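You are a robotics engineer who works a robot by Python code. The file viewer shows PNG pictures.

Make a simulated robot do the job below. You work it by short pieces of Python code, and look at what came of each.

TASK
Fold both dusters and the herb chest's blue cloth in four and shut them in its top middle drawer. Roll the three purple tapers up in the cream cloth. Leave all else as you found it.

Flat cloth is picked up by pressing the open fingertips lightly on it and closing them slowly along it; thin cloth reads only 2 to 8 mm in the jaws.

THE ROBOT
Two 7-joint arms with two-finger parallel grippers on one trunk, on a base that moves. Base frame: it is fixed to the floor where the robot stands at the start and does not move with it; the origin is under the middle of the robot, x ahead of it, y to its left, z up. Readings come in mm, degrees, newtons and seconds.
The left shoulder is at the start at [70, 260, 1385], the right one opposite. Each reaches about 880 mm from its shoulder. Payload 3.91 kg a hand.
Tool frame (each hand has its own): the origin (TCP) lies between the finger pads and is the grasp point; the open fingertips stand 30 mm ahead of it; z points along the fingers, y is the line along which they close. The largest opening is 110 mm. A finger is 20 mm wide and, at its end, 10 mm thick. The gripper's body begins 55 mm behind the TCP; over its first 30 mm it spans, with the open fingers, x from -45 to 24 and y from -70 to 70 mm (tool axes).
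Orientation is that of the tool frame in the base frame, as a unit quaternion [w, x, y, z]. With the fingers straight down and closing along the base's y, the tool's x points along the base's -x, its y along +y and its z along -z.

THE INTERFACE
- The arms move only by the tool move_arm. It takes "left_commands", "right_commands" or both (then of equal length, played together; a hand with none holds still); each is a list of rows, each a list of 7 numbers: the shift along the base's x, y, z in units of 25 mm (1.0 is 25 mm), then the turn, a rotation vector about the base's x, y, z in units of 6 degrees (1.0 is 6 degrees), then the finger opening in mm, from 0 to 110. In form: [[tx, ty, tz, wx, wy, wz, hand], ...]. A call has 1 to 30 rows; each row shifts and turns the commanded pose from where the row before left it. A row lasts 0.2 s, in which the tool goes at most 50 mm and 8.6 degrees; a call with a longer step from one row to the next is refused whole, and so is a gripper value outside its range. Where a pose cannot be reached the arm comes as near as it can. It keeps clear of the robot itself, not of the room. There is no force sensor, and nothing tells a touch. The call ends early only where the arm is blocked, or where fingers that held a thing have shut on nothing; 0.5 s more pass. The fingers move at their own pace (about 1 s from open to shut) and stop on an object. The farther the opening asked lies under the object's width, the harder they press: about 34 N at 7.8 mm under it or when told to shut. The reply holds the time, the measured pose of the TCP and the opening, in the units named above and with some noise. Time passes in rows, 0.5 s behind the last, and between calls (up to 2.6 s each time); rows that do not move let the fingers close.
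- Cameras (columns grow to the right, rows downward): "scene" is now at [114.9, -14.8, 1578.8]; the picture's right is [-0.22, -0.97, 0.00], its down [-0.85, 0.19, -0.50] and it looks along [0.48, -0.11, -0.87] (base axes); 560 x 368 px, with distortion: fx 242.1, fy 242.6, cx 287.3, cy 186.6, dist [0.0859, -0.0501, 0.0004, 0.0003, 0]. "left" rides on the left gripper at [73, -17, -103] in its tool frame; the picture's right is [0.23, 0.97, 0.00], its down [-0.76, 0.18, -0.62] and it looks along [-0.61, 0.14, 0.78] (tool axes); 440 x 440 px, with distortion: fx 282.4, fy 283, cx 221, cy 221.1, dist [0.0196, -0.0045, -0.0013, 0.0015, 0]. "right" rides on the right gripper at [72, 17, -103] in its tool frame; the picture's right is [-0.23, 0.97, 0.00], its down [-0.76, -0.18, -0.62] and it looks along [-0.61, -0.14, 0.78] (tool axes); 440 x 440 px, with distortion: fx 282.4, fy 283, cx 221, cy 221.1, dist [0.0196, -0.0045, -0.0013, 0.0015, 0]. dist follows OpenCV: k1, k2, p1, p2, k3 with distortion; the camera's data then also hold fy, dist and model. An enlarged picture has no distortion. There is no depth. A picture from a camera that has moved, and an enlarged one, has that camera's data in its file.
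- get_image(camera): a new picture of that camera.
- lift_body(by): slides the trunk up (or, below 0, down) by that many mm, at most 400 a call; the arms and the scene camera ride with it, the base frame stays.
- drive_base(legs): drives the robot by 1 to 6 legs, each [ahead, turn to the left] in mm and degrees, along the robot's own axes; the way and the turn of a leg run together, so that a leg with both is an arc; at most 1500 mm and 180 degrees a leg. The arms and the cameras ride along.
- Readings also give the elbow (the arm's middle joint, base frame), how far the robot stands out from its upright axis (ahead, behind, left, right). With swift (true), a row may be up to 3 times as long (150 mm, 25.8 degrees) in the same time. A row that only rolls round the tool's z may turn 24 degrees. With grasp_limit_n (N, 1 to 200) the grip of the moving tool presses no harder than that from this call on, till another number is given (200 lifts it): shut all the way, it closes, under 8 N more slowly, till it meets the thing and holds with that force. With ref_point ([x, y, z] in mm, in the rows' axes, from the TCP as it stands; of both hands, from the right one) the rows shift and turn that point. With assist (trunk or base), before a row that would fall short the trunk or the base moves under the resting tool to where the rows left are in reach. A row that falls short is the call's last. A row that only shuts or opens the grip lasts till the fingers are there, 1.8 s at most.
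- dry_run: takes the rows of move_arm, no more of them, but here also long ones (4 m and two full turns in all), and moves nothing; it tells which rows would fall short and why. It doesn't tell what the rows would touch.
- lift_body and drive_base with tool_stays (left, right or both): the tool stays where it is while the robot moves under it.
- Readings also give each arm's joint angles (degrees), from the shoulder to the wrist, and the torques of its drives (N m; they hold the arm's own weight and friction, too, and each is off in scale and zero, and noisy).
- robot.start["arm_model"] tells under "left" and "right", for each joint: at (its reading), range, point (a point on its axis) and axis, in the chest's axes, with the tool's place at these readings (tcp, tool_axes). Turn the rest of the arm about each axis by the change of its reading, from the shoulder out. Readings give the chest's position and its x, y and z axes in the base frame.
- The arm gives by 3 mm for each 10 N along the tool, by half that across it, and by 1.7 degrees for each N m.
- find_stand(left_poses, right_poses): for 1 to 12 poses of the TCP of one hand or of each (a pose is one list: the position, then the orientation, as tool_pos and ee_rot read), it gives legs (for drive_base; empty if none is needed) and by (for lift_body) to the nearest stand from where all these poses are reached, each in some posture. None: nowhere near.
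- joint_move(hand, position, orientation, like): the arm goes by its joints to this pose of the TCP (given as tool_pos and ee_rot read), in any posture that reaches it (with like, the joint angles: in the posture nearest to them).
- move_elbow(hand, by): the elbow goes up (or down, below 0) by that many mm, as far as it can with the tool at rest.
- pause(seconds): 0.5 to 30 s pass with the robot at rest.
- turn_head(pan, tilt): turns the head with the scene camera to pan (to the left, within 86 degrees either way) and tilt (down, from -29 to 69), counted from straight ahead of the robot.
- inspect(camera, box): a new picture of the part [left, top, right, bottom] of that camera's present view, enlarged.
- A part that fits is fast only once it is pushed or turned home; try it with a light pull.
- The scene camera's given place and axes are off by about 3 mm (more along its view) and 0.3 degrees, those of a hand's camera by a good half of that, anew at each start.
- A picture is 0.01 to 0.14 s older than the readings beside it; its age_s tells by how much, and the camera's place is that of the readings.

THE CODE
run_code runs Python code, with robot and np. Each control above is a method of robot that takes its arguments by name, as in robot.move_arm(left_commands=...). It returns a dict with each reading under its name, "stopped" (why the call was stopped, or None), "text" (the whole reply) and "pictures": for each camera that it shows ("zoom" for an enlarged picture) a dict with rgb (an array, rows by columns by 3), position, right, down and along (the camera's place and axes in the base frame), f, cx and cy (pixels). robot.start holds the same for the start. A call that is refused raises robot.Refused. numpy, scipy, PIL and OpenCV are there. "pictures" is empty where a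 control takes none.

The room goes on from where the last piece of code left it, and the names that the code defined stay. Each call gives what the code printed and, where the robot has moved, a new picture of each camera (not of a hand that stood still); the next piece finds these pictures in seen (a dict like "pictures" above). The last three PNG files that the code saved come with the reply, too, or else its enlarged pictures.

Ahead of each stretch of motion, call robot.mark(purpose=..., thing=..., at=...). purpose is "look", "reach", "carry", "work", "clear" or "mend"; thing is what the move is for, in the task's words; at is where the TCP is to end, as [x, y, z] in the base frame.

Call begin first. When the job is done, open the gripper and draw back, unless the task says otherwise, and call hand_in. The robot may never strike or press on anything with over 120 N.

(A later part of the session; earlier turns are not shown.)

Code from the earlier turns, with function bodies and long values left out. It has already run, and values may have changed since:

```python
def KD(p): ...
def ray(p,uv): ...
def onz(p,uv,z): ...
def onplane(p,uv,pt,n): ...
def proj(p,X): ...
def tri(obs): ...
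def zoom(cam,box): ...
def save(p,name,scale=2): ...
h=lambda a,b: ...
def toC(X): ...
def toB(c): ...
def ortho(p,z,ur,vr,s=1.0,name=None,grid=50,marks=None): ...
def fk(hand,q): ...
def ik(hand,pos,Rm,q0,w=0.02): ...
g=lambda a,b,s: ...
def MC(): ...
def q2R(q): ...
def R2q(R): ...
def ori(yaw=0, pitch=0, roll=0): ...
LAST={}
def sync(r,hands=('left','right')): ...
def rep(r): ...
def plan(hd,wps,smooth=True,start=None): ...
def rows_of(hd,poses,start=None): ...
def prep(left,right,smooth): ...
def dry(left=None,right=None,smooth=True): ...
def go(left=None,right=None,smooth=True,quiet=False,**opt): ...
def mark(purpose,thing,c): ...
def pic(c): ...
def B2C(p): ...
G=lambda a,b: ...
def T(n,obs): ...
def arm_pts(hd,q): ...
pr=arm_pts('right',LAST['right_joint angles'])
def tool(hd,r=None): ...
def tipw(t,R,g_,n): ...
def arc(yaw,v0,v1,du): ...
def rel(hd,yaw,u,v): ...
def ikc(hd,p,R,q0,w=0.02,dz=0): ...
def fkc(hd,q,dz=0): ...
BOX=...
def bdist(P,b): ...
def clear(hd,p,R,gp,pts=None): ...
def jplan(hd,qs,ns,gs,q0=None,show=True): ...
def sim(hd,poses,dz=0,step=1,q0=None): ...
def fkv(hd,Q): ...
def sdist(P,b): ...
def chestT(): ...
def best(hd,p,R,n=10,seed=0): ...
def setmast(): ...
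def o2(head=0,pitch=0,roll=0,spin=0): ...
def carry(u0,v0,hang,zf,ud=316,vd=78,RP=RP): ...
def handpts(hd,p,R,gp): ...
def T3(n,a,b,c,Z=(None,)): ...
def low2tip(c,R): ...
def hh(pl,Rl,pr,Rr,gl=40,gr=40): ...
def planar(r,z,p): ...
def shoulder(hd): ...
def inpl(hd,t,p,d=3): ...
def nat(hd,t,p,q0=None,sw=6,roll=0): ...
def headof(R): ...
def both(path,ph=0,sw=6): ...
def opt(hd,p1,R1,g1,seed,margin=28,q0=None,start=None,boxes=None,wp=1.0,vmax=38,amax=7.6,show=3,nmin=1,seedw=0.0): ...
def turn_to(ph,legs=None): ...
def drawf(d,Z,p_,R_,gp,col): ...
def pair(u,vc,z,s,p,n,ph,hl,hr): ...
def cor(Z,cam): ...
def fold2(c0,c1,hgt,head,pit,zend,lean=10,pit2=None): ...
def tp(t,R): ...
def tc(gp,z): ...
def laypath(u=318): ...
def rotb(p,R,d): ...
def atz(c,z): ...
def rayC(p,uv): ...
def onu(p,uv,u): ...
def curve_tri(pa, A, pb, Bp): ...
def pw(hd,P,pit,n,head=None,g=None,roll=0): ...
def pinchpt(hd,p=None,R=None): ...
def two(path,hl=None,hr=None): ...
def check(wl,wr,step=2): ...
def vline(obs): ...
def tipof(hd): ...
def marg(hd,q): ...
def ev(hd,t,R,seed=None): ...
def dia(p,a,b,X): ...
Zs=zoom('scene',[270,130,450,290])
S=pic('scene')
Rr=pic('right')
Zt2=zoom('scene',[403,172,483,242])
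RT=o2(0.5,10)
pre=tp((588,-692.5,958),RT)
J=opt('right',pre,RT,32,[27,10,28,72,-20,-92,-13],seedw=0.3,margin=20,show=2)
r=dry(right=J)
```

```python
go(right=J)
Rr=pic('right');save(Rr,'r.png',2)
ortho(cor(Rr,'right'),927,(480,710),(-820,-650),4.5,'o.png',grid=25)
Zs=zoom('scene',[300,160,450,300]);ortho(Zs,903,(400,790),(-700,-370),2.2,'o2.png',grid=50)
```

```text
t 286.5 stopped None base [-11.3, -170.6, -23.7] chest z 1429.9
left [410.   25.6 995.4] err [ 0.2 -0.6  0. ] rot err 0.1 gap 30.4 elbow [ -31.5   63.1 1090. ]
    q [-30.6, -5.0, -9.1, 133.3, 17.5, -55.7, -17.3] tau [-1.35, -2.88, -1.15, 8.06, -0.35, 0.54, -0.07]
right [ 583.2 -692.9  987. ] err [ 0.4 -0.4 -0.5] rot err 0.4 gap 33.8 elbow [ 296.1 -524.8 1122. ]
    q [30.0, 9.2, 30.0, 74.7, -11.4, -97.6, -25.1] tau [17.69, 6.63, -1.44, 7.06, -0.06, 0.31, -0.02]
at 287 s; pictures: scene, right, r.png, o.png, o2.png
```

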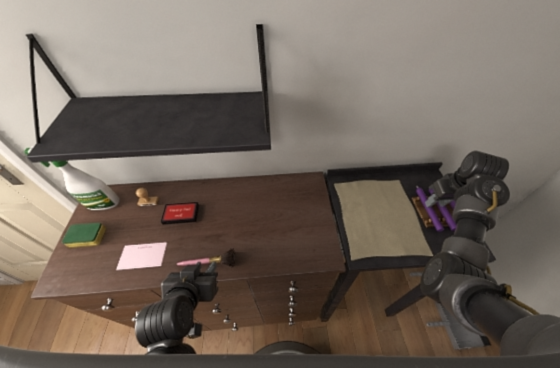

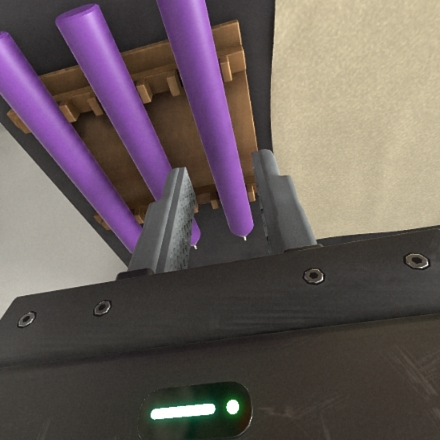

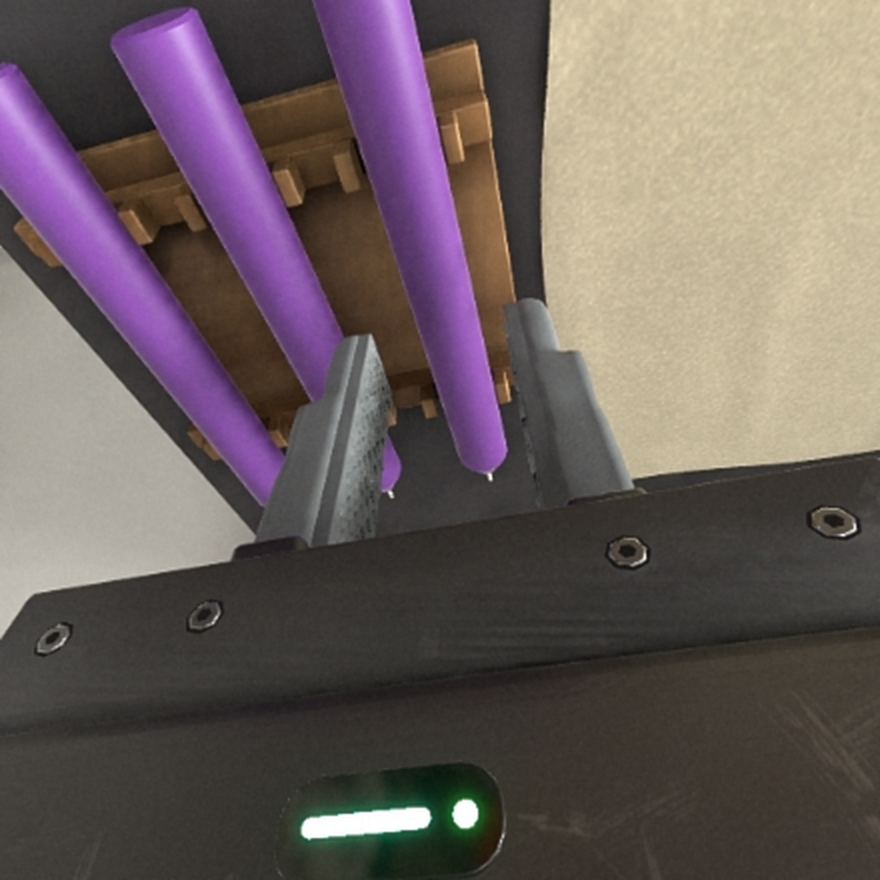

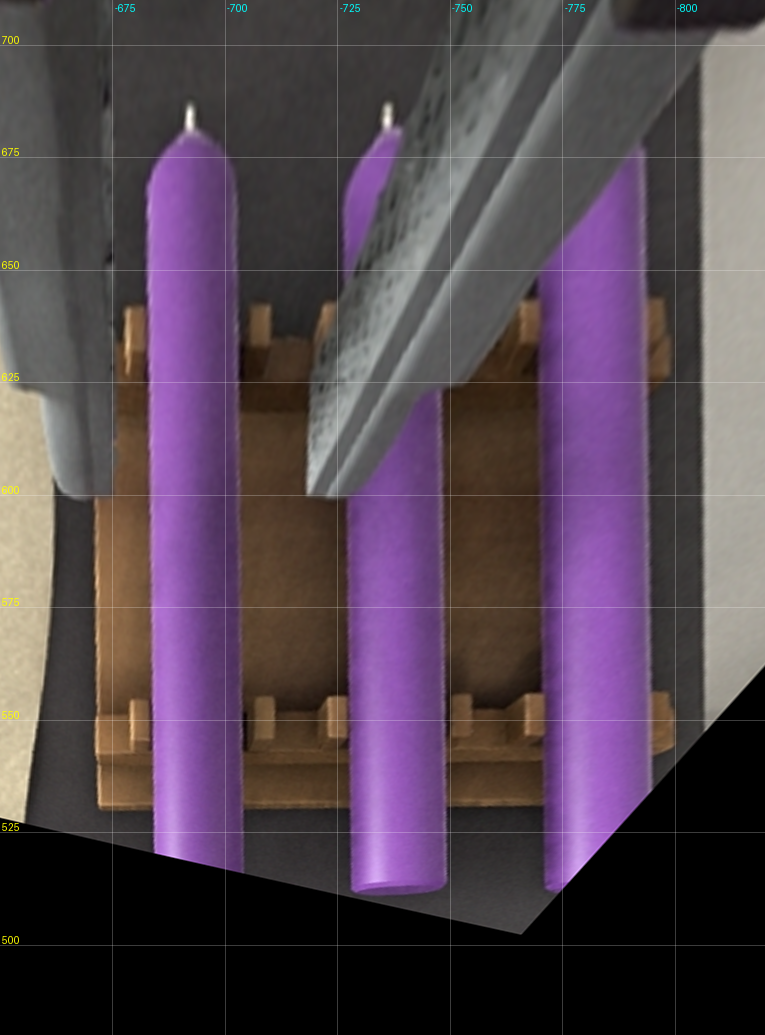

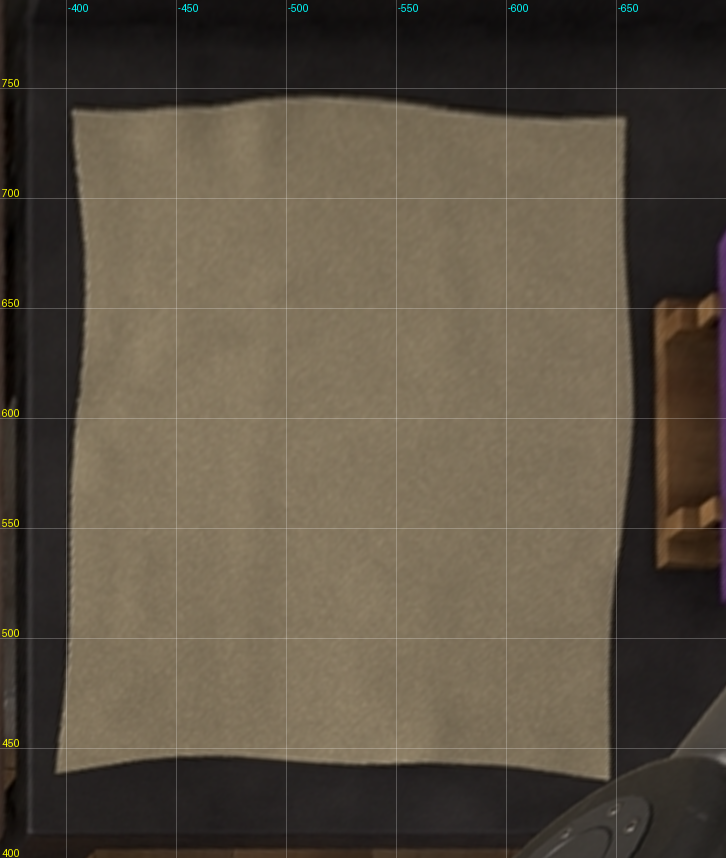

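```python
TV=[-693.1,-737.6,-782.1];ZG=920.5
w=[tipw((591,TV[0],938),RT,32,2),tipw((593,TV[0],ZG),RT,32,2)]
r=dry(right=w)
if 'every' in r['text']:
    go(right=w,quiet=True)
    go(right=[(None,None,0,1)],grasp_limit_n=12)
    Rr=pic('right');save(Rr,'r.png',2)
```

```text
right_commands 4 max step 10.5 mm 0.0 deg
every row is in reach
t 289.5 stopped None base [-11.3, -170.6, -23.7] chest z 1430.0
left [409.8  26.2 995.4] err [-0.   0.1  0. ] rot err 0.1 gap 30.4 elbow [ -31.5   63.1 1090. ]
    q [-30.6, -5.0, -9.1, 133.3, 17.5, -55.8, -17.3] tau [-1.65, -2.29, -1.34, 8.1, -0.46, 0.6, -0.02]
right [ 587.7 -693.1  950. ] err [-0.1  0.1 -0. ] rot err 0.2 gap 19.2 elbow [ 292.3 -529.3 1121. ]
    q [29.4, 10.1, 28.6, 67.9, -10.8, -90.4, -24.5] tau [17.96, 6.71, -1.1, 6.78, -0.14, 0.3, -0.02]
at 290 s; pictures: scene, right, r.png
```

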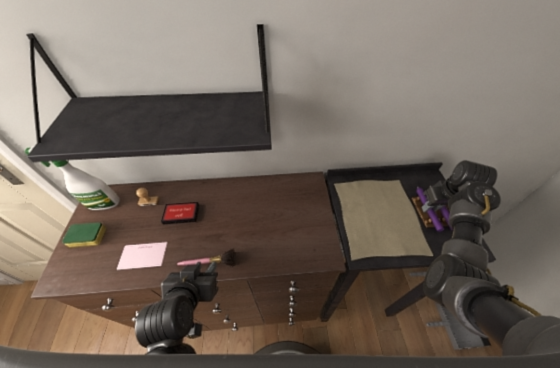

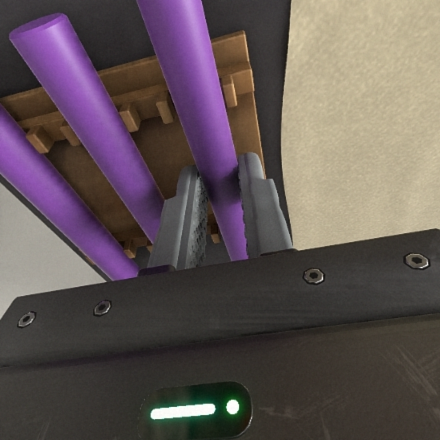

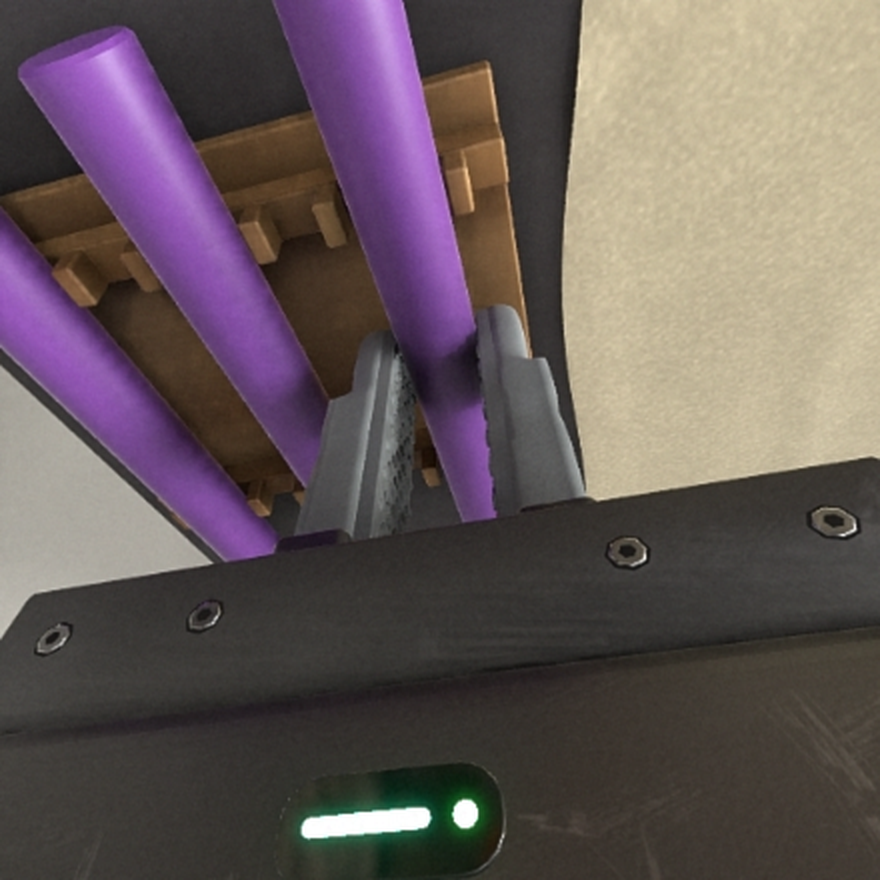

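```python
HP=-91.2;RPl=o2(HP,10)
def carry_t(v0,u1,zend=909):
    v1=-521+(574-u1)*0.02
    return [tipw((593,v0,938),RT,0,2),tipw((591,v0+22,953),o2(-8,10),0,2),tipw(((593+u1)/2+4,(v0+v1)/2+8,950),o2(-52,10,6),0,6),tipw((u1+2,v1-6,932),o2(-88,10,4),0,5),tipw((u1,v1,zend),RPl,0,3)]
w=carry_t(TV[0],574)
sim('right',plan('right',w),step=2)
r=dry(right=w)
```

```text
1 [ 587.8 -693.1  959.1] q [ 29.6  10.   28.9  69.5 -10.9 -91.9 -24.6] e0 elb [ 293.5 -528.4 1121.8] rack 0
3 [ 587.  -684.7  977.1] q [ 29.1   9.1  27.3  74.   -8.7 -95.3 -20.9] e0 elb [ 292.1 -522.3 1119. ] rack 8
5 [ 585.1 -658.7  982.4] q [ 26.7   7.6  22.4  79.3  -2.5 -97.  -10.4] e0 elb [ 282.1 -509.1 1109.4] rack 13
7 [ 584.  -635.   981.7] q [ 24.6   6.8  16.9  82.6   5.  -97.2   2.3] e0 elb [ 272.2 -500.5 1101.9] rack 18
9 [ 582.7 -610.1  980.3] q [ 22.8   6.8  10.5  85.1  12.7 -97.5  15.8] e0 elb [ 263.1 -495.9 1096.2] rack 37
11 [ 580.4 -580.9  977.7] q [ 21.5   8.2   1.   86.8  20.6 -98.6  31.7] e0 elb [ 255.5 -499.3 1093.1] side 44
13 [ 576.2 -544.2  970.9] q [  21.6   10.3  -11.2   86.8   28.1 -100.9   49.7] e0 elb [ 254.5 -506.5 1094.2] side 37
15 [ 573.8 -521.9  961.5] q [  23.4   11.3  -19.8   84.    34.4 -102.8   64.9] e0 elb [ 263.3 -509.4 1099.2] side 28
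17 [ 573.9 -516.6  947.4] q [  24.6   10.2  -20.5   79.5   34.6 -102.7   66.7] e0 elb [ 271.2 -502.4 1101.7] side 14
18 [ 574.1 -515.8  938.5] q [  25.2    9.4  -20.3   76.7   34.6 -102.1   67.2] e0 elb [ 275.2 -497.8 1103. ] side 5
right_commands 18 max step 18.9 mm 7.4 deg
every row is in reach
at 290 s; pictures: scene
```

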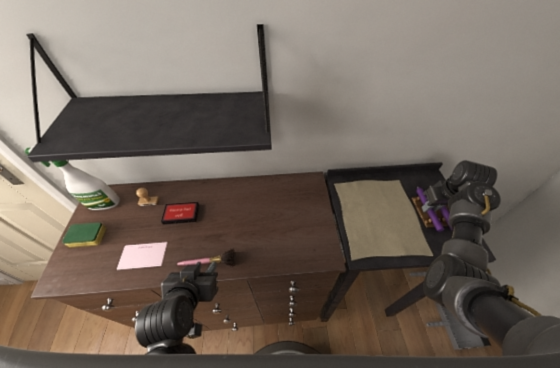

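```python
mark('carry','purple taper',w[-1][0])
go(right=w)
Rr=pic('right');save(Rr,'r.png',2)
Zs=zoom('scene',[310,160,460,290]);save(Zs,'zs.png',2)
```

```text
t 293.5 stopped None base [-11.3, -170.6, -23.7] chest z 1430.0
left [410.1  26.1 995.3] err [ 0.3  0.  -0.1] rot err 0.1 gap 30.4 elbow [ -31.2   62.2 1090. ]
    q [-30.6, -5.0, -9.1, 133.3, 17.5, -55.8, -17.3] tau [-1.56, -2.38, -1.33, 7.95, -0.47, 0.62, 0.01]
right [ 574.1 -515.3  938.8] err [-0.   0.5  0.3] rot err 0.3 gap 19.2 elbow [ 274.8 -497.3 1103. ]
    q [25.1, 9.4, -20.4, 76.9, 35.1, -102.2, 67.0] tau [17.59, 1.66, 1.51, 6.5, 0.21, 0.12, 0.0]
at 294 s; pictures: scene, right, r.png, zs.png
```

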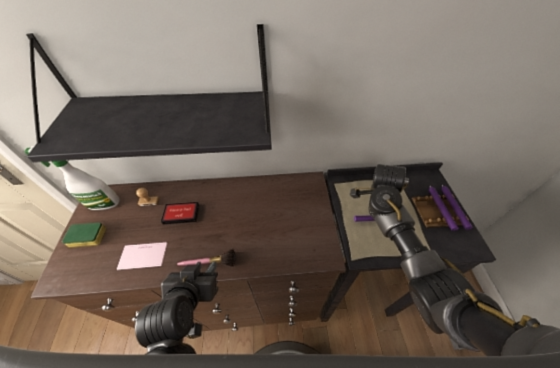

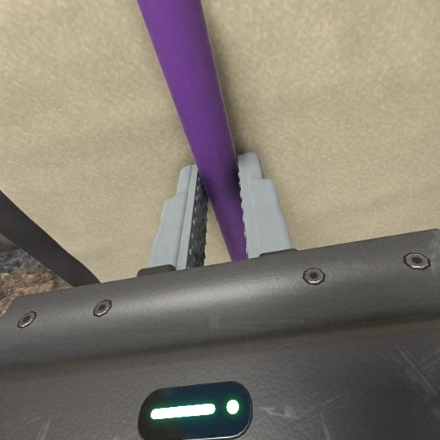

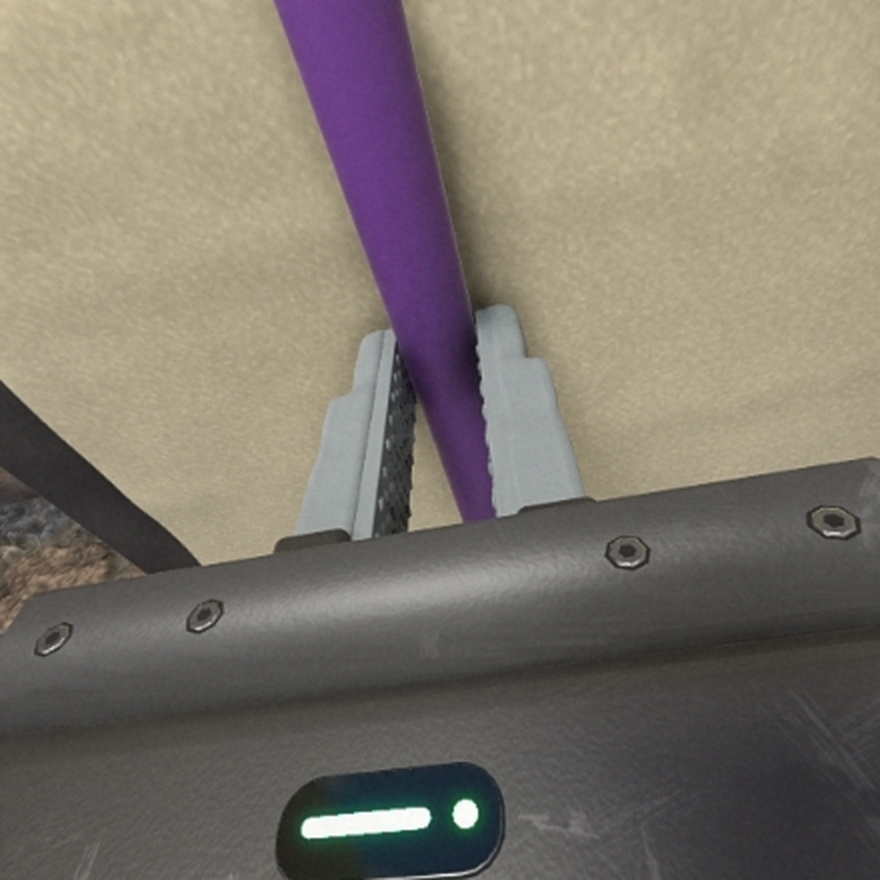

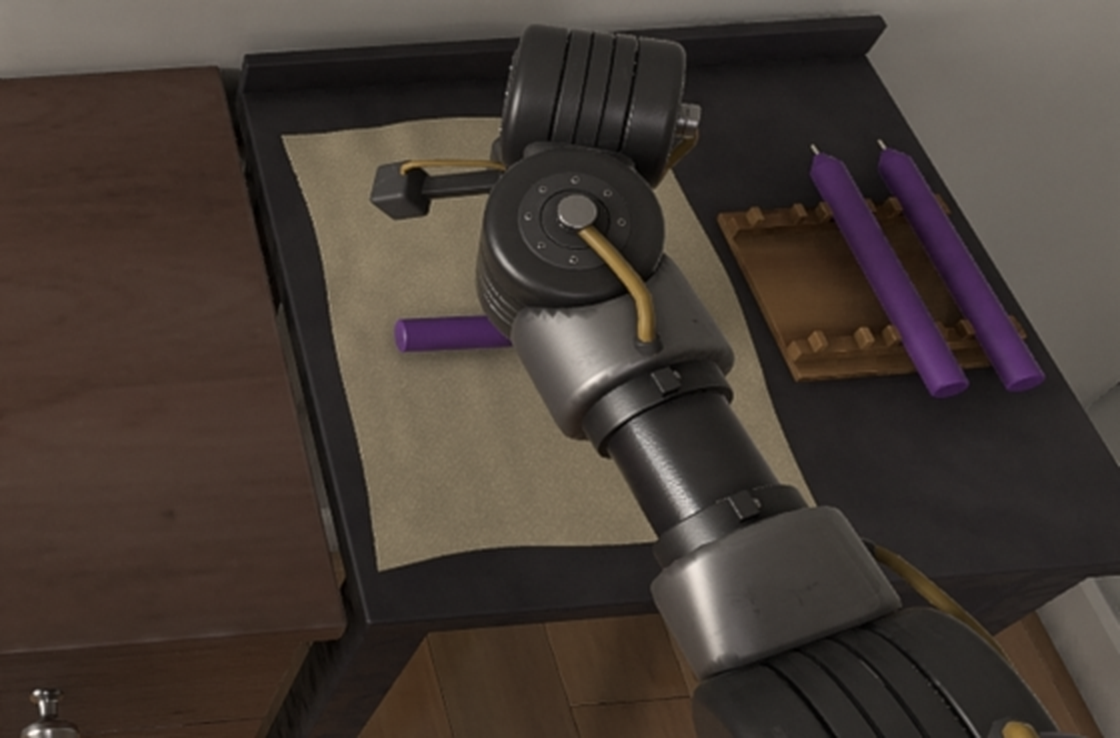

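```python
import inspect as _i
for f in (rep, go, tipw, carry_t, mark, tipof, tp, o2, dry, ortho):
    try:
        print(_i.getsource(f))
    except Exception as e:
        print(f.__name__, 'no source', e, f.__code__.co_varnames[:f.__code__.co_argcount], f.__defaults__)
rep()
ps=pic('scene'); pr=pic('right')
save(ps,'s.png',2); save(pr,'r.png',2)
```

```text
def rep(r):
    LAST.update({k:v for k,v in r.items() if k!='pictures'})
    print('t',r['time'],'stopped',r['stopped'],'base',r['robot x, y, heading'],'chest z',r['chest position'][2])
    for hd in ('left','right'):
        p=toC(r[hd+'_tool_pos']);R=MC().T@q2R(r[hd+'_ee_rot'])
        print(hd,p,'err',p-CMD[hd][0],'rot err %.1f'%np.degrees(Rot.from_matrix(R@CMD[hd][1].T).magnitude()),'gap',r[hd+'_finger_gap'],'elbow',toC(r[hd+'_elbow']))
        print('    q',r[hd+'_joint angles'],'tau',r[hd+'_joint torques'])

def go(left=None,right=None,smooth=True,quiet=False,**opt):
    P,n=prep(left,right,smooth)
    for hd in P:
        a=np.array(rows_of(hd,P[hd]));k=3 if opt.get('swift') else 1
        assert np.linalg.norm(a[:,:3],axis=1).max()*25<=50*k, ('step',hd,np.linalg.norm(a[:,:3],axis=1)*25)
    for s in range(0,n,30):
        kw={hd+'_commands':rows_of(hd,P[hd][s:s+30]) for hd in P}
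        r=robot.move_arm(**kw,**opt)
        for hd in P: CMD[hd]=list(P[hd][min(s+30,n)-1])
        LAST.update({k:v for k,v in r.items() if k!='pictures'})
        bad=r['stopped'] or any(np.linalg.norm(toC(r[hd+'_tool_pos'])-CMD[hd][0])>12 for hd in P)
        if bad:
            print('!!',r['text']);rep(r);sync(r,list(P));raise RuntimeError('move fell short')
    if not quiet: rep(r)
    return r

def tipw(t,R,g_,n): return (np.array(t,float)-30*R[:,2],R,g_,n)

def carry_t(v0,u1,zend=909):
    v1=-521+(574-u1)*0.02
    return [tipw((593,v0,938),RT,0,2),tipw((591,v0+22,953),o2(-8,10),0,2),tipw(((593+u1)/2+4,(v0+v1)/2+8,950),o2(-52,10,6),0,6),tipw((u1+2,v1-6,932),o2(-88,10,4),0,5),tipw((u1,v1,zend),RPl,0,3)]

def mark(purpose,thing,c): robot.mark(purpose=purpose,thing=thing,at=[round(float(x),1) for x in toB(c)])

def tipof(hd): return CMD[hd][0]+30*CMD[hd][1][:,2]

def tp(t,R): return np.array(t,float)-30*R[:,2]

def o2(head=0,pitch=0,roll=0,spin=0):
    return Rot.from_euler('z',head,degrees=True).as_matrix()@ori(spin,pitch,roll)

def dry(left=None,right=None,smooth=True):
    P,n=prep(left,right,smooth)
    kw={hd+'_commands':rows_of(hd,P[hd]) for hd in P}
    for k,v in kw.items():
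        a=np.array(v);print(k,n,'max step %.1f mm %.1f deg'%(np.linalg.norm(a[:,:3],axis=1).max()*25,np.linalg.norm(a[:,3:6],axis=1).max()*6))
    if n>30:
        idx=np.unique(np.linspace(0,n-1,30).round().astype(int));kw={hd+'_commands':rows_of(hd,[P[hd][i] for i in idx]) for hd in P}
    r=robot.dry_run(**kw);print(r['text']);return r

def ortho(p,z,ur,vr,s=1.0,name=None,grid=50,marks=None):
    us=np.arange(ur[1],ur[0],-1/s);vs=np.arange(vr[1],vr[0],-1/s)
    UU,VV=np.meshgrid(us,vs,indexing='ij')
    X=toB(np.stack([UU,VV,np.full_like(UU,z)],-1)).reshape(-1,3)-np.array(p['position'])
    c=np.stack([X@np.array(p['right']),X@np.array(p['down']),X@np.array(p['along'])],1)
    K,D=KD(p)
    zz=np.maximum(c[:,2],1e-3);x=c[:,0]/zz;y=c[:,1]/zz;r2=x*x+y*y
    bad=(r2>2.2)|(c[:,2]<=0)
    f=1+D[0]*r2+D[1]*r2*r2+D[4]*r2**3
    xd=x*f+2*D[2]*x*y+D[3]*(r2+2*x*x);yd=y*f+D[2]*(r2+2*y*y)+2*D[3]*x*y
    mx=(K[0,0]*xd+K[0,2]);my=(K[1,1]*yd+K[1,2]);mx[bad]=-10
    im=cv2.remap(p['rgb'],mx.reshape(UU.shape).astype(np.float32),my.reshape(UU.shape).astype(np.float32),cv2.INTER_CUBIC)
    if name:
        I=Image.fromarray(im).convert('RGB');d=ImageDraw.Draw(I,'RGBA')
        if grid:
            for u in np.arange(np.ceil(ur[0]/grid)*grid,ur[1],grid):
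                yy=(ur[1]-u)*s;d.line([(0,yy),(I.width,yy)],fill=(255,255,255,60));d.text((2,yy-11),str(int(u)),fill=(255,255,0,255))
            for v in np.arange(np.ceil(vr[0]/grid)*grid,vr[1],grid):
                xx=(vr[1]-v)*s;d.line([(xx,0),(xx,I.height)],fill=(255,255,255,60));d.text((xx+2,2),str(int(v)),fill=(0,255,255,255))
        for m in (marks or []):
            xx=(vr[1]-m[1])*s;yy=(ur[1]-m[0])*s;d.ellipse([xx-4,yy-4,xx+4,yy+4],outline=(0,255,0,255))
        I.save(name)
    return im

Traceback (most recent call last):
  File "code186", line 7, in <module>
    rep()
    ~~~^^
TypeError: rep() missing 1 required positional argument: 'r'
at 294 s; pictures: none, as the robot has not moved
```

```python
print(LAST['text'] if 'text' in LAST else LAST)
ps=pic('scene'); pr=pic('right')
save(ps,'s.png',2); save(pr,'r.png',2)
```

```text
time: 293.5
left_tool_pos: [395.9, -110.2, 995.3]
left_ee_rot: [0.381, 0.191, 0.901, -0.084]
left_finger_gap: 30.4
left_joint angles: [-30.6, -5.0, -9.1, 133.3, 17.5, -55.8, -17.3]
left_joint torques: [-1.56, -2.38, -1.33, 7.95, -0.47, 0.62, 0.01]
left_elbow: [-9.0, 69.0, 1090.0]
right_tool_pos: [372.7, -675.4, 938.8]
right_ee_rot: [0.049, 0.819, 0.567, -0.07]
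right_finger_gap: 19.2
right_joint angles: [25.1, 9.4, -20.4, 76.9, 35.1, -102.2, 67.0]
right_joint torques: [17.59, 1.66, 1.51, 6.5, 0.21, 0.12, 0.0]
right_elbow: [96.0, -560.0, 1103.0]
right joints allow a turn about the tool's z of: [140.0, -100.0]
trunk travel left (down, up): [-940.0, 0.0]
robot x, y, heading: [-11.3, -170.6, -23.7]
stands out: [610.0, 280.0, 320.0, 380.0]
chest position: [-11.1, -172.5, 1430.0]
chest axes: [[0.9143, -0.4051, -0.0004], [0.4051, 0.9143, 0.0], [0.0003, -0.0002, 1.0]]
head pan, tilt: [0.1, 52.0]
at 294 s; pictures: s.png, r.png
```

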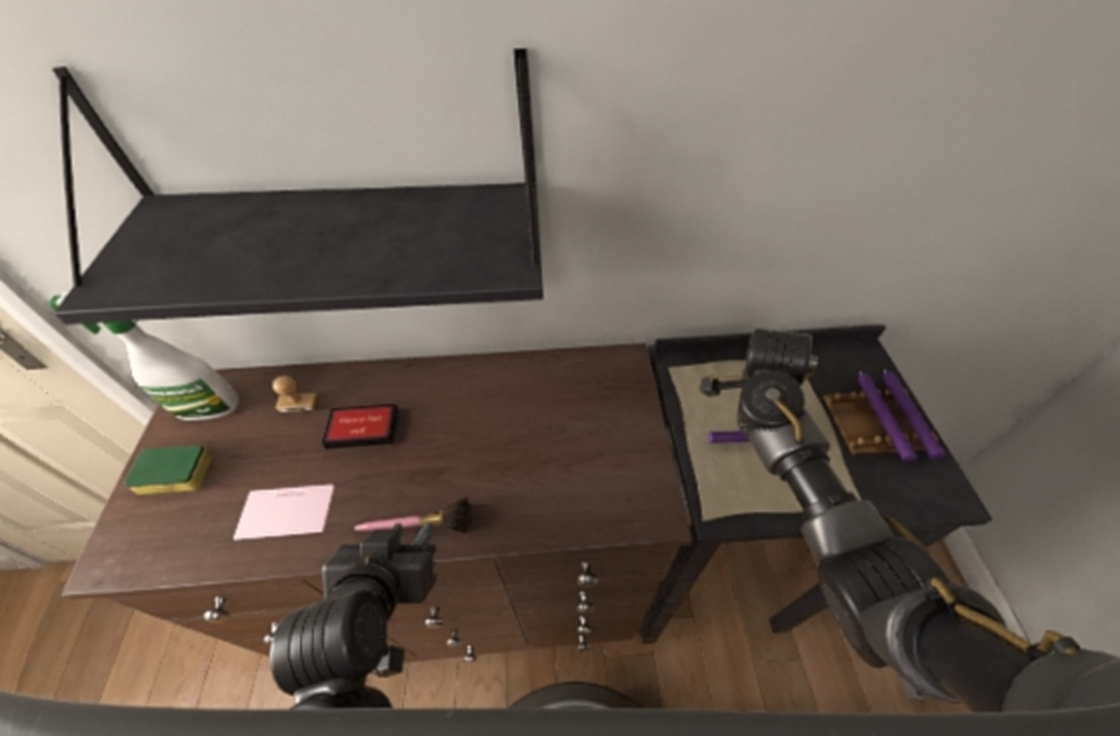

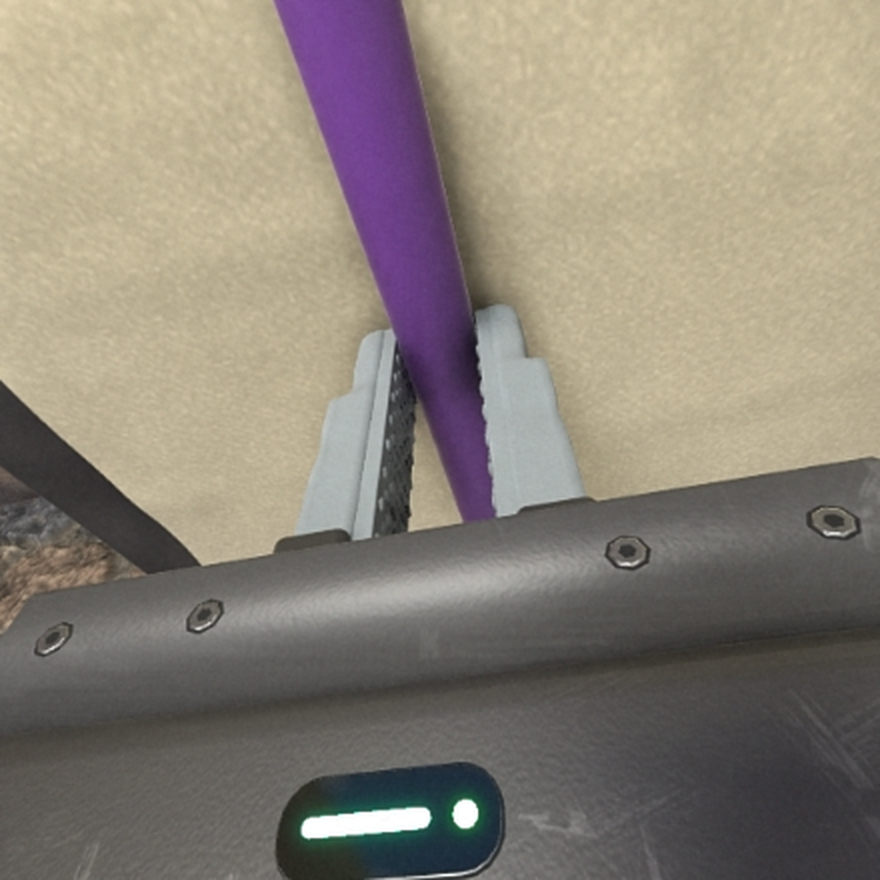

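```python
r=go(right=[tipw((574,-521,906.2),RPl,0,1)])
mark('clear','purple taper',tp((574,-521,906.2),RPl))
r=go(right=[tipw((574,-521,906.2),RPl,27,1)])
print(robot.pause.__doc__)
ps=pic('scene'); pr=pic('right'); save(pr,'r.png',2)
```

```text
t 294.1 stopped None base [-11.3, -170.6, -23.7] chest z 1429.9
left [410.1  26.2 995.3] err [ 0.3  0.1 -0.1] rot err 0.1 gap 30.4 elbow [ -31.5   63.1 1090. ]
    q [-30.6, -5.0, -9.1, 133.3, 17.5, -55.8, -17.3] tau [-1.63, -2.22, -1.39, 8.07, -0.46, 0.6, -0.02]
right [ 573.9 -515.6  935.4] err [-0.2  0.2 -0.3] rot err 0.2 gap 19.2 elbow [ 274.5 -496.3 1102. ]
    q [25.0, 9.1, -20.0, 76.3, 35.0, -101.6, 66.7] tau [17.94, 0.88, 1.84, 6.16, -0.01, 0.3, -0.07]
t 294.7 stopped None base [-11.3, -170.6, -23.7] chest z 1430.0
left [409.9  26.2 995.4] err [0.1 0.  0. ] rot err 0.1 gap 30.4 elbow [ -31.5   63.1 1090. ]
    q [-30.6, -5.0, -9.1, 133.3, 17.5, -55.8, -17.3] tau [-1.69, -2.31, -1.32, 8.09, -0.45, 0.6, -0.02]
right [ 574.2 -515.8  935.3] err [ 0.   0.  -0.4] rot err 0.2 gap 27.0 elbow [ 275.4 -496.  1102. ]
    q [25.1, 9.1, -19.9, 76.2, 35.0, -101.5, 66.7] tau [17.68, 1.18, 1.57, 6.46, 0.11, 0.18, -0.04]
None
at 295 s; pictures: scene, right, r.png
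```

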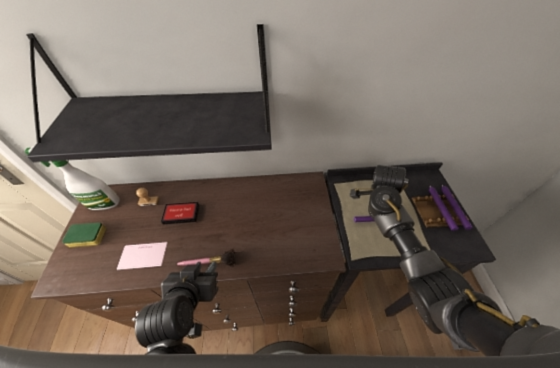

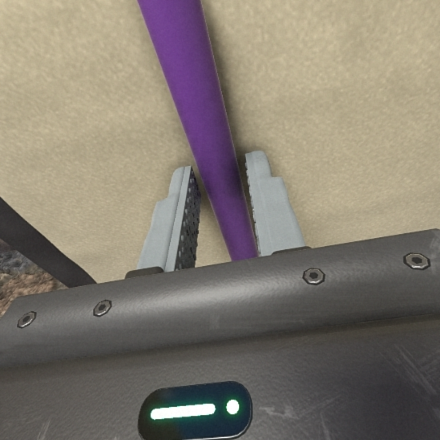

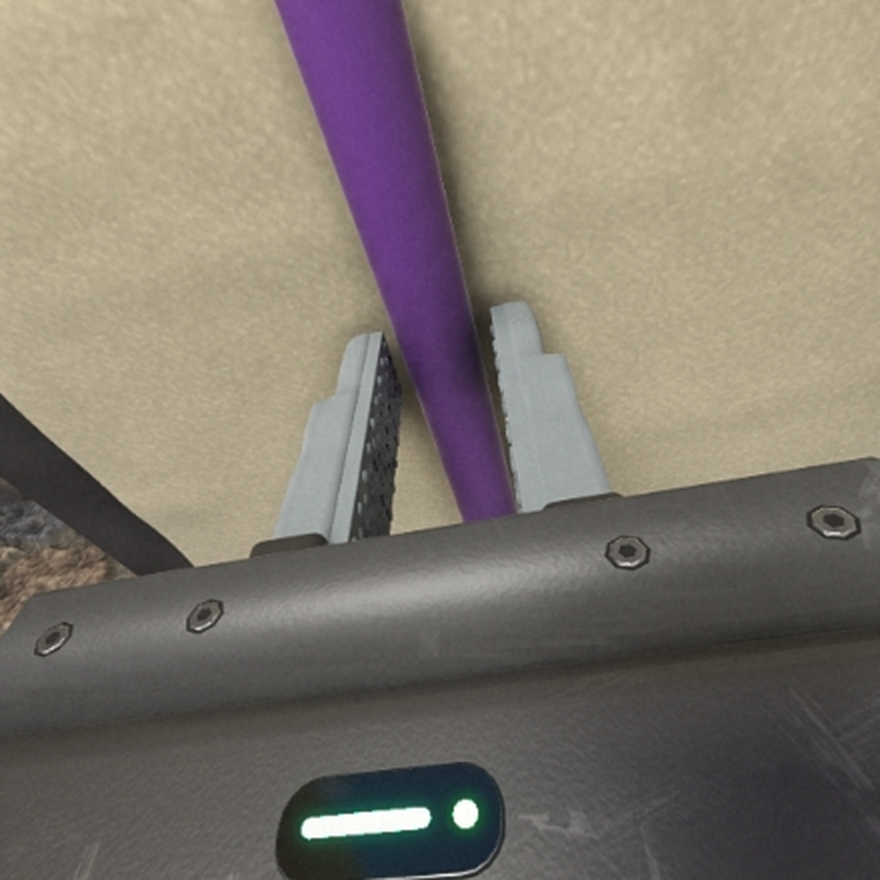

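```python
def back_t(u1,v0):
    v1=-521+(574-u1)*0.02
    return [tipw((u1+1,v1-3,932),o2(-90,10,2),28,3),tipw(((593+u1)/2+4,(v0+v1)/2+8,955),o2(-52,10,6),31,5),tipw((592,v0+12,962),o2(-5,10),32,6),tipw((593,v0,952),RT,32,2)]
w=back_t(574,TV[1])
sim('right',plan('right',w),step=2); dry(right=w)
print(TV,ZG)
```

```text
1 [ 574.  -516.2  945.6] q [  25.    10.   -20.8   78.5   35.  -103.    66.9] e0 elb [ 273.8 -501.5 1103. ] side 12
3 [ 574.  -518.8  961.5] q [  24.8   11.4  -21.4   82.2   35.1 -104.8   66.8] e0 elb [ 271.3 -509.9 1103.5] side 27
5 [ 576.2 -546.3  973.1] q [  22.5   10.9  -12.3   86.    28.7 -102.3   50.7] e0 elb [ 259.2 -510.6 1097.4] side 38
7 [ 580.3 -596.9  981.8] q [ 22.3   8.9   2.6  86.   20.4 -99.1  30.3] e0 elb [ 259.2 -505.5 1096.2] rack 41
9 [ 582.9 -638.8  986.3] q [ 24.4   7.8  14.4  83.3  11.4 -97.5  12.5] e0 elb [ 270.6 -505.4 1102.1] rack 17
11 [ 584.7 -679.8  989.4] q [ 27.6   9.1  22.6  78.4   2.5 -96.7  -2.8] e0 elb [ 285.3 -519.2 1113.9] rack 19
13 [ 586.2 -714.   991.3] q [ 30.8  11.4  28.4  72.7  -6.1 -95.7 -16.2] e0 elb [ 298.  -537.8 1127.9] rack 22
15 [ 587.3 -732.7  988.2] q [ 32.8  13.2  31.4  67.9 -11.6 -94.4 -24.6] e0 elb [ 304.8 -551.5 1137.8] rack 19
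16 [ 587.8 -737.6  981.5] q [ 33.2  13.8  32.2  65.5 -13.  -93.  -26.8] e0 elb [ 306.  -555.9 1140.5] rack 12
right_commands 16 max step 26.2 mm 7.9 deg
every row is in reach
[-693.1, -737.6, -782.1] 920.5
at 295 s; pictures: scene
```

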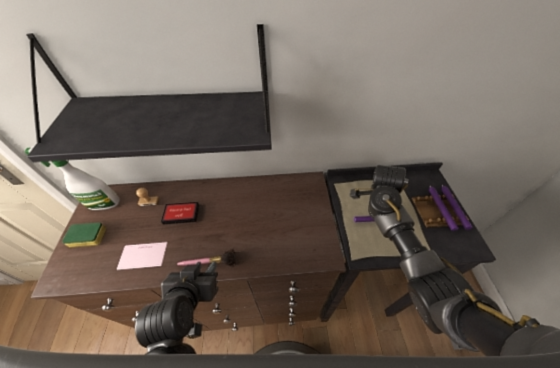

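```python
mark('reach','second purple taper',tp((593,TV[1],ZG),RT))
r=go(right=w)
ps=pic('scene'); pr=pic('right'); save(pr,'r.png',2)
Z=zoom('scene',(320,160,490,280)); save(Z,'z.png',1.5)
print(proj(pr,toB([593,TV[1],927])) if True else '')
```

```text
t 298.4 stopped None base [-11.3, -170.6, -23.7] chest z 1429.9
left [409.9  25.9 995.4] err [ 0.1 -0.2  0. ] rot err 0.1 gap 30.4 elbow [ -31.5   63.1 1090. ]
    q [-30.6, -5.0, -9.1, 133.3, 17.5, -55.8, -17.3] tau [-1.54, -2.94, -1.3, 7.98, -0.39, 0.59, -0.07]
right [ 587.5 -737.8  982. ] err [-0.3 -0.2  0.5] rot err 0.2 gap 30.1 elbow [ 305.6 -555.4 1140. ]
    q [33.2, 13.8, 32.1, 65.8, -12.3, -93.2, -27.3] tau [18.07, 7.06, -1.43, 7.1, -0.04, 0.2, -0.01]
[220.4 146.8]
at 298 s; pictures: scene, right, r.png, z.png
```

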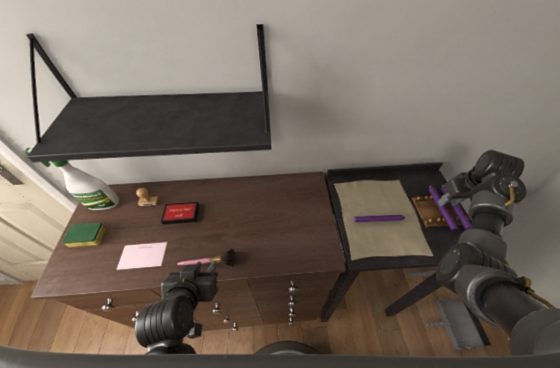

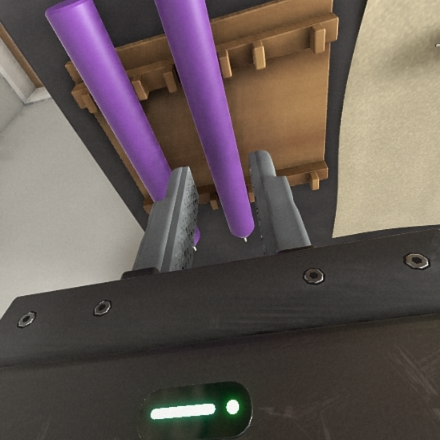

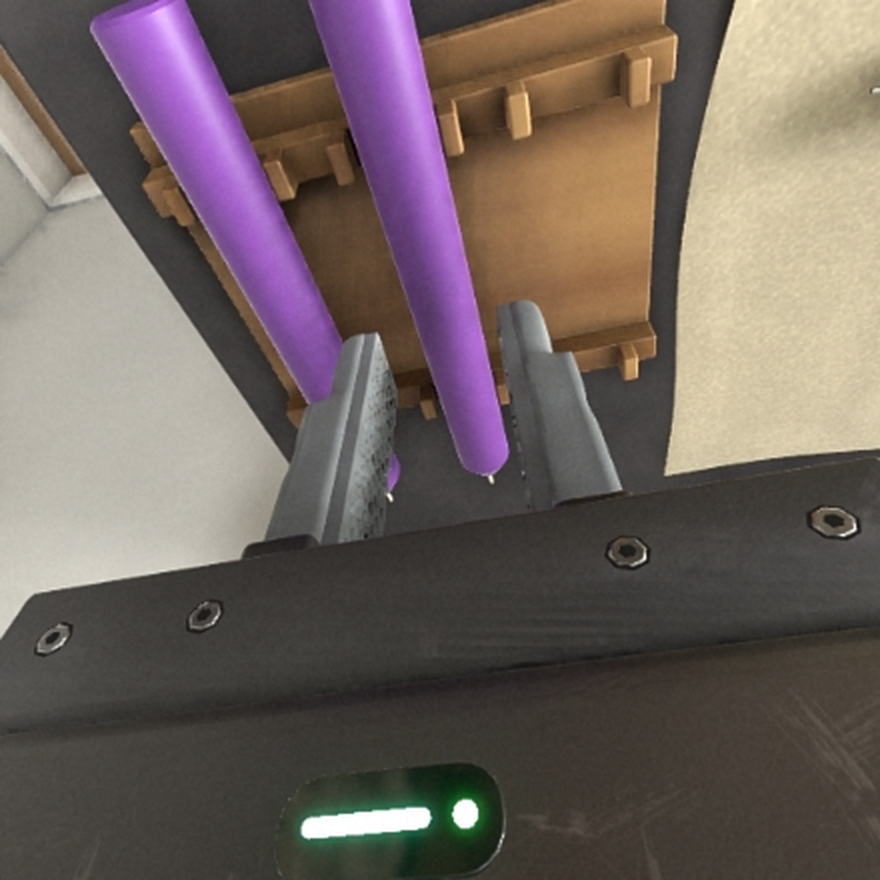

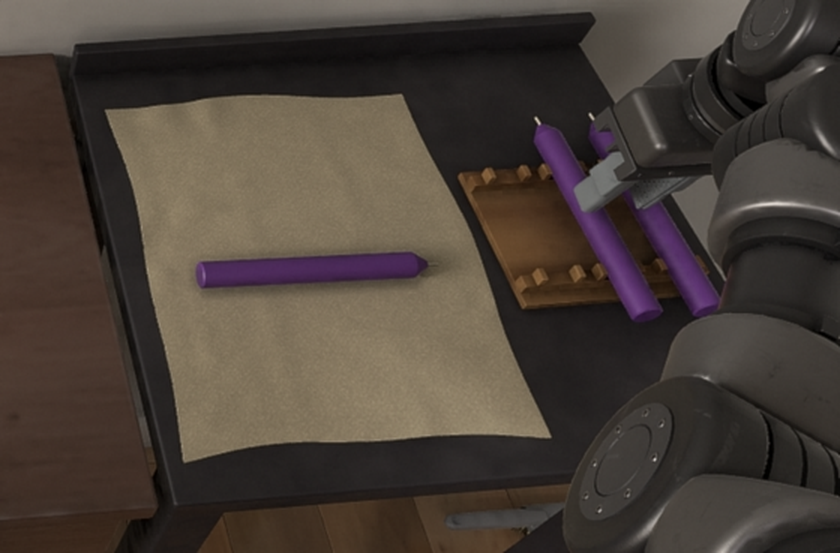

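```python
ortho(Z,913,(400,790),(-830,-370),2,'o.png')
w=[tipw((593,TV[1],ZG),RT,32,3)]
r=go(right=w,quiet=True)
r=go(right=[tipw((593,TV[1],ZG),RT,0,1)],grasp_limit_n=12)
w=carry_t(TV[1],539,908)
sim('right',plan('right',w),step=2); dry(right=w)
```

```text
t 301.0 stopped None base [-11.3, -170.6, -23.7] chest z 1429.9
left [409.8  26.1 995.4] err [0. 0. 0.] rot err 0.1 gap 30.4 elbow [ -31.5   63.1 1090. ]
    q [-30.6, -5.0, -9.1, 133.3, 17.5, -55.8, -17.3] tau [-1.77, -2.44, -1.29, 8.1, -0.45, 0.6, -0.03]
right [ 587.5 -738.   949.6] err [-0.3 -0.4 -0.4] rot err 0.3 gap 19.2 elbow [ 302.6 -558.5 1139. ]
    q [32.6, 14.4, 31.2, 60.1, -11.8, -87.3, -27.2] tau [18.47, 7.88, -0.96, 6.74, -0.16, 0.3, -0.02]
1 [ 587.8 -737.6  959.1] q [ 32.7  14.2  31.5  61.9 -12.1 -89.  -27.3] e0 elb [ 302.9 -557.7 1139.1] rack 0
3 [ 587.2 -729.5  977.1] q [ 32.1  13.   30.4  67.1  -9.9 -92.7 -23.9] e0 elb [ 301.7 -549.6 1134.8] rack 8
5 [ 583.9 -701.2  982.4] q [ 29.2  10.4  26.5  74.1  -3.6 -95.1 -14.1] e0 elb [ 291.1 -530.2 1120.8] rack 13
7 [ 577.2 -670.3  981.7] q [ 25.7   8.4  21.4  80.3   4.3 -96.5  -1.7] e0 elb [ 275.7 -513.3 1106.7] rack 12
9 [ 568.7 -636.3  980.3] q [ 22.1   7.5  14.6  85.9  12.3 -97.8  12.2] e0 elb [ 257.3 -502.3 1094.6] rack 16
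11 [ 559.  -597.9  977.7] q [ 18.8   8.9   3.9  90.4  20.1 -99.8  29.5] e0 elb [ 238.5 -504.  1086.4] side 44
13 [ 545.7 -549.5  971. ] q [  17.1   11.9  -10.4   93.5   27.1 -103.    50.8] e0 elb [ 225.9 -515.4 1084. ] side 37
15 [ 538.8 -521.2  961.5] q [  18.3   13.8  -20.3   92.4   32.4 -105.5   68.6] e0 elb [ 230.6 -523.1 1087.8] side 28
17 [ 538.9 -515.9  946.9] q [  19.3   12.8  -21.3   88.2   32.7 -105.6   70.4] e0 elb [ 237.9 -516.6 1089.1] side 13
18 [ 539.1 -515.1  937.5] q [  19.8   12.1  -21.2   85.5   32.8 -105.1   70.9] e0 elb [ 241.5 -512.2 1089.5] side 4
right_commands 18 max step 25.6 mm 7.4 deg
every row is in reach
at 301 s; pictures: scene, right, o.png
```

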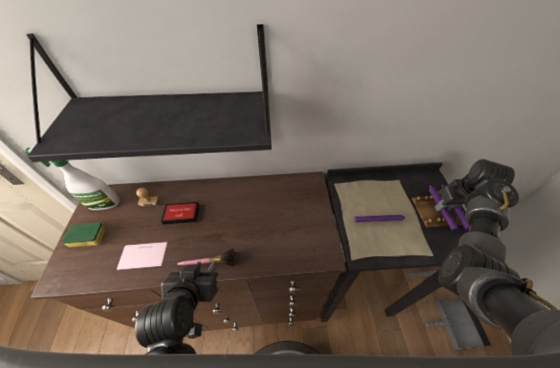

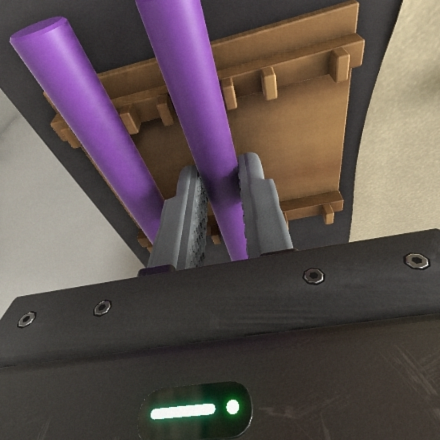

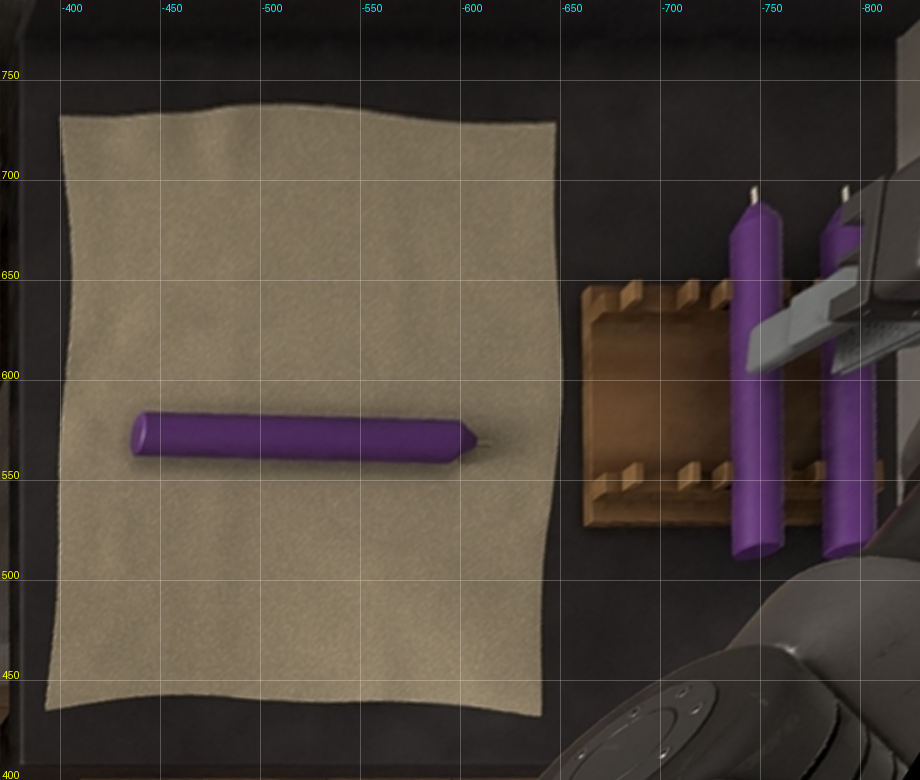

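```python
w=carry_t(TV[1],538,906.3)
w[-1]=(w[-1][0],w[-1][1],w[-1][2],4)
mark('carry','second purple taper',w[-1][0])
r=go(right=w)
pr=pic('right'); save(pr,'r.png',2)
```

```text
t 305.3 stopped None base [-11.3, -170.6, -23.7] chest z 1430.0
left [409.8  26.1 995.4] err [0. 0. 0.] rot err 0.1 gap 30.4 elbow [ -31.2   62.2 1090. ]
    q [-30.6, -5.0, -9.1, 133.3, 17.5, -55.8, -17.3] tau [-1.62, -2.43, -1.38, 8.03, -0.49, 0.63, 0.0]
right [ 538.4 -515.4  936. ] err [ 0.2 -0.4  0.2] rot err 0.2 gap 19.2 elbow [ 240.9 -512.3 1089. ]
    q [19.7, 12.0, -21.2, 85.4, 33.7, -104.9, 70.0] tau [15.49, 1.93, 1.98, 6.61, 0.12, 0.13, -0.03]
at 305 s; pictures: scene, right, r.png
```

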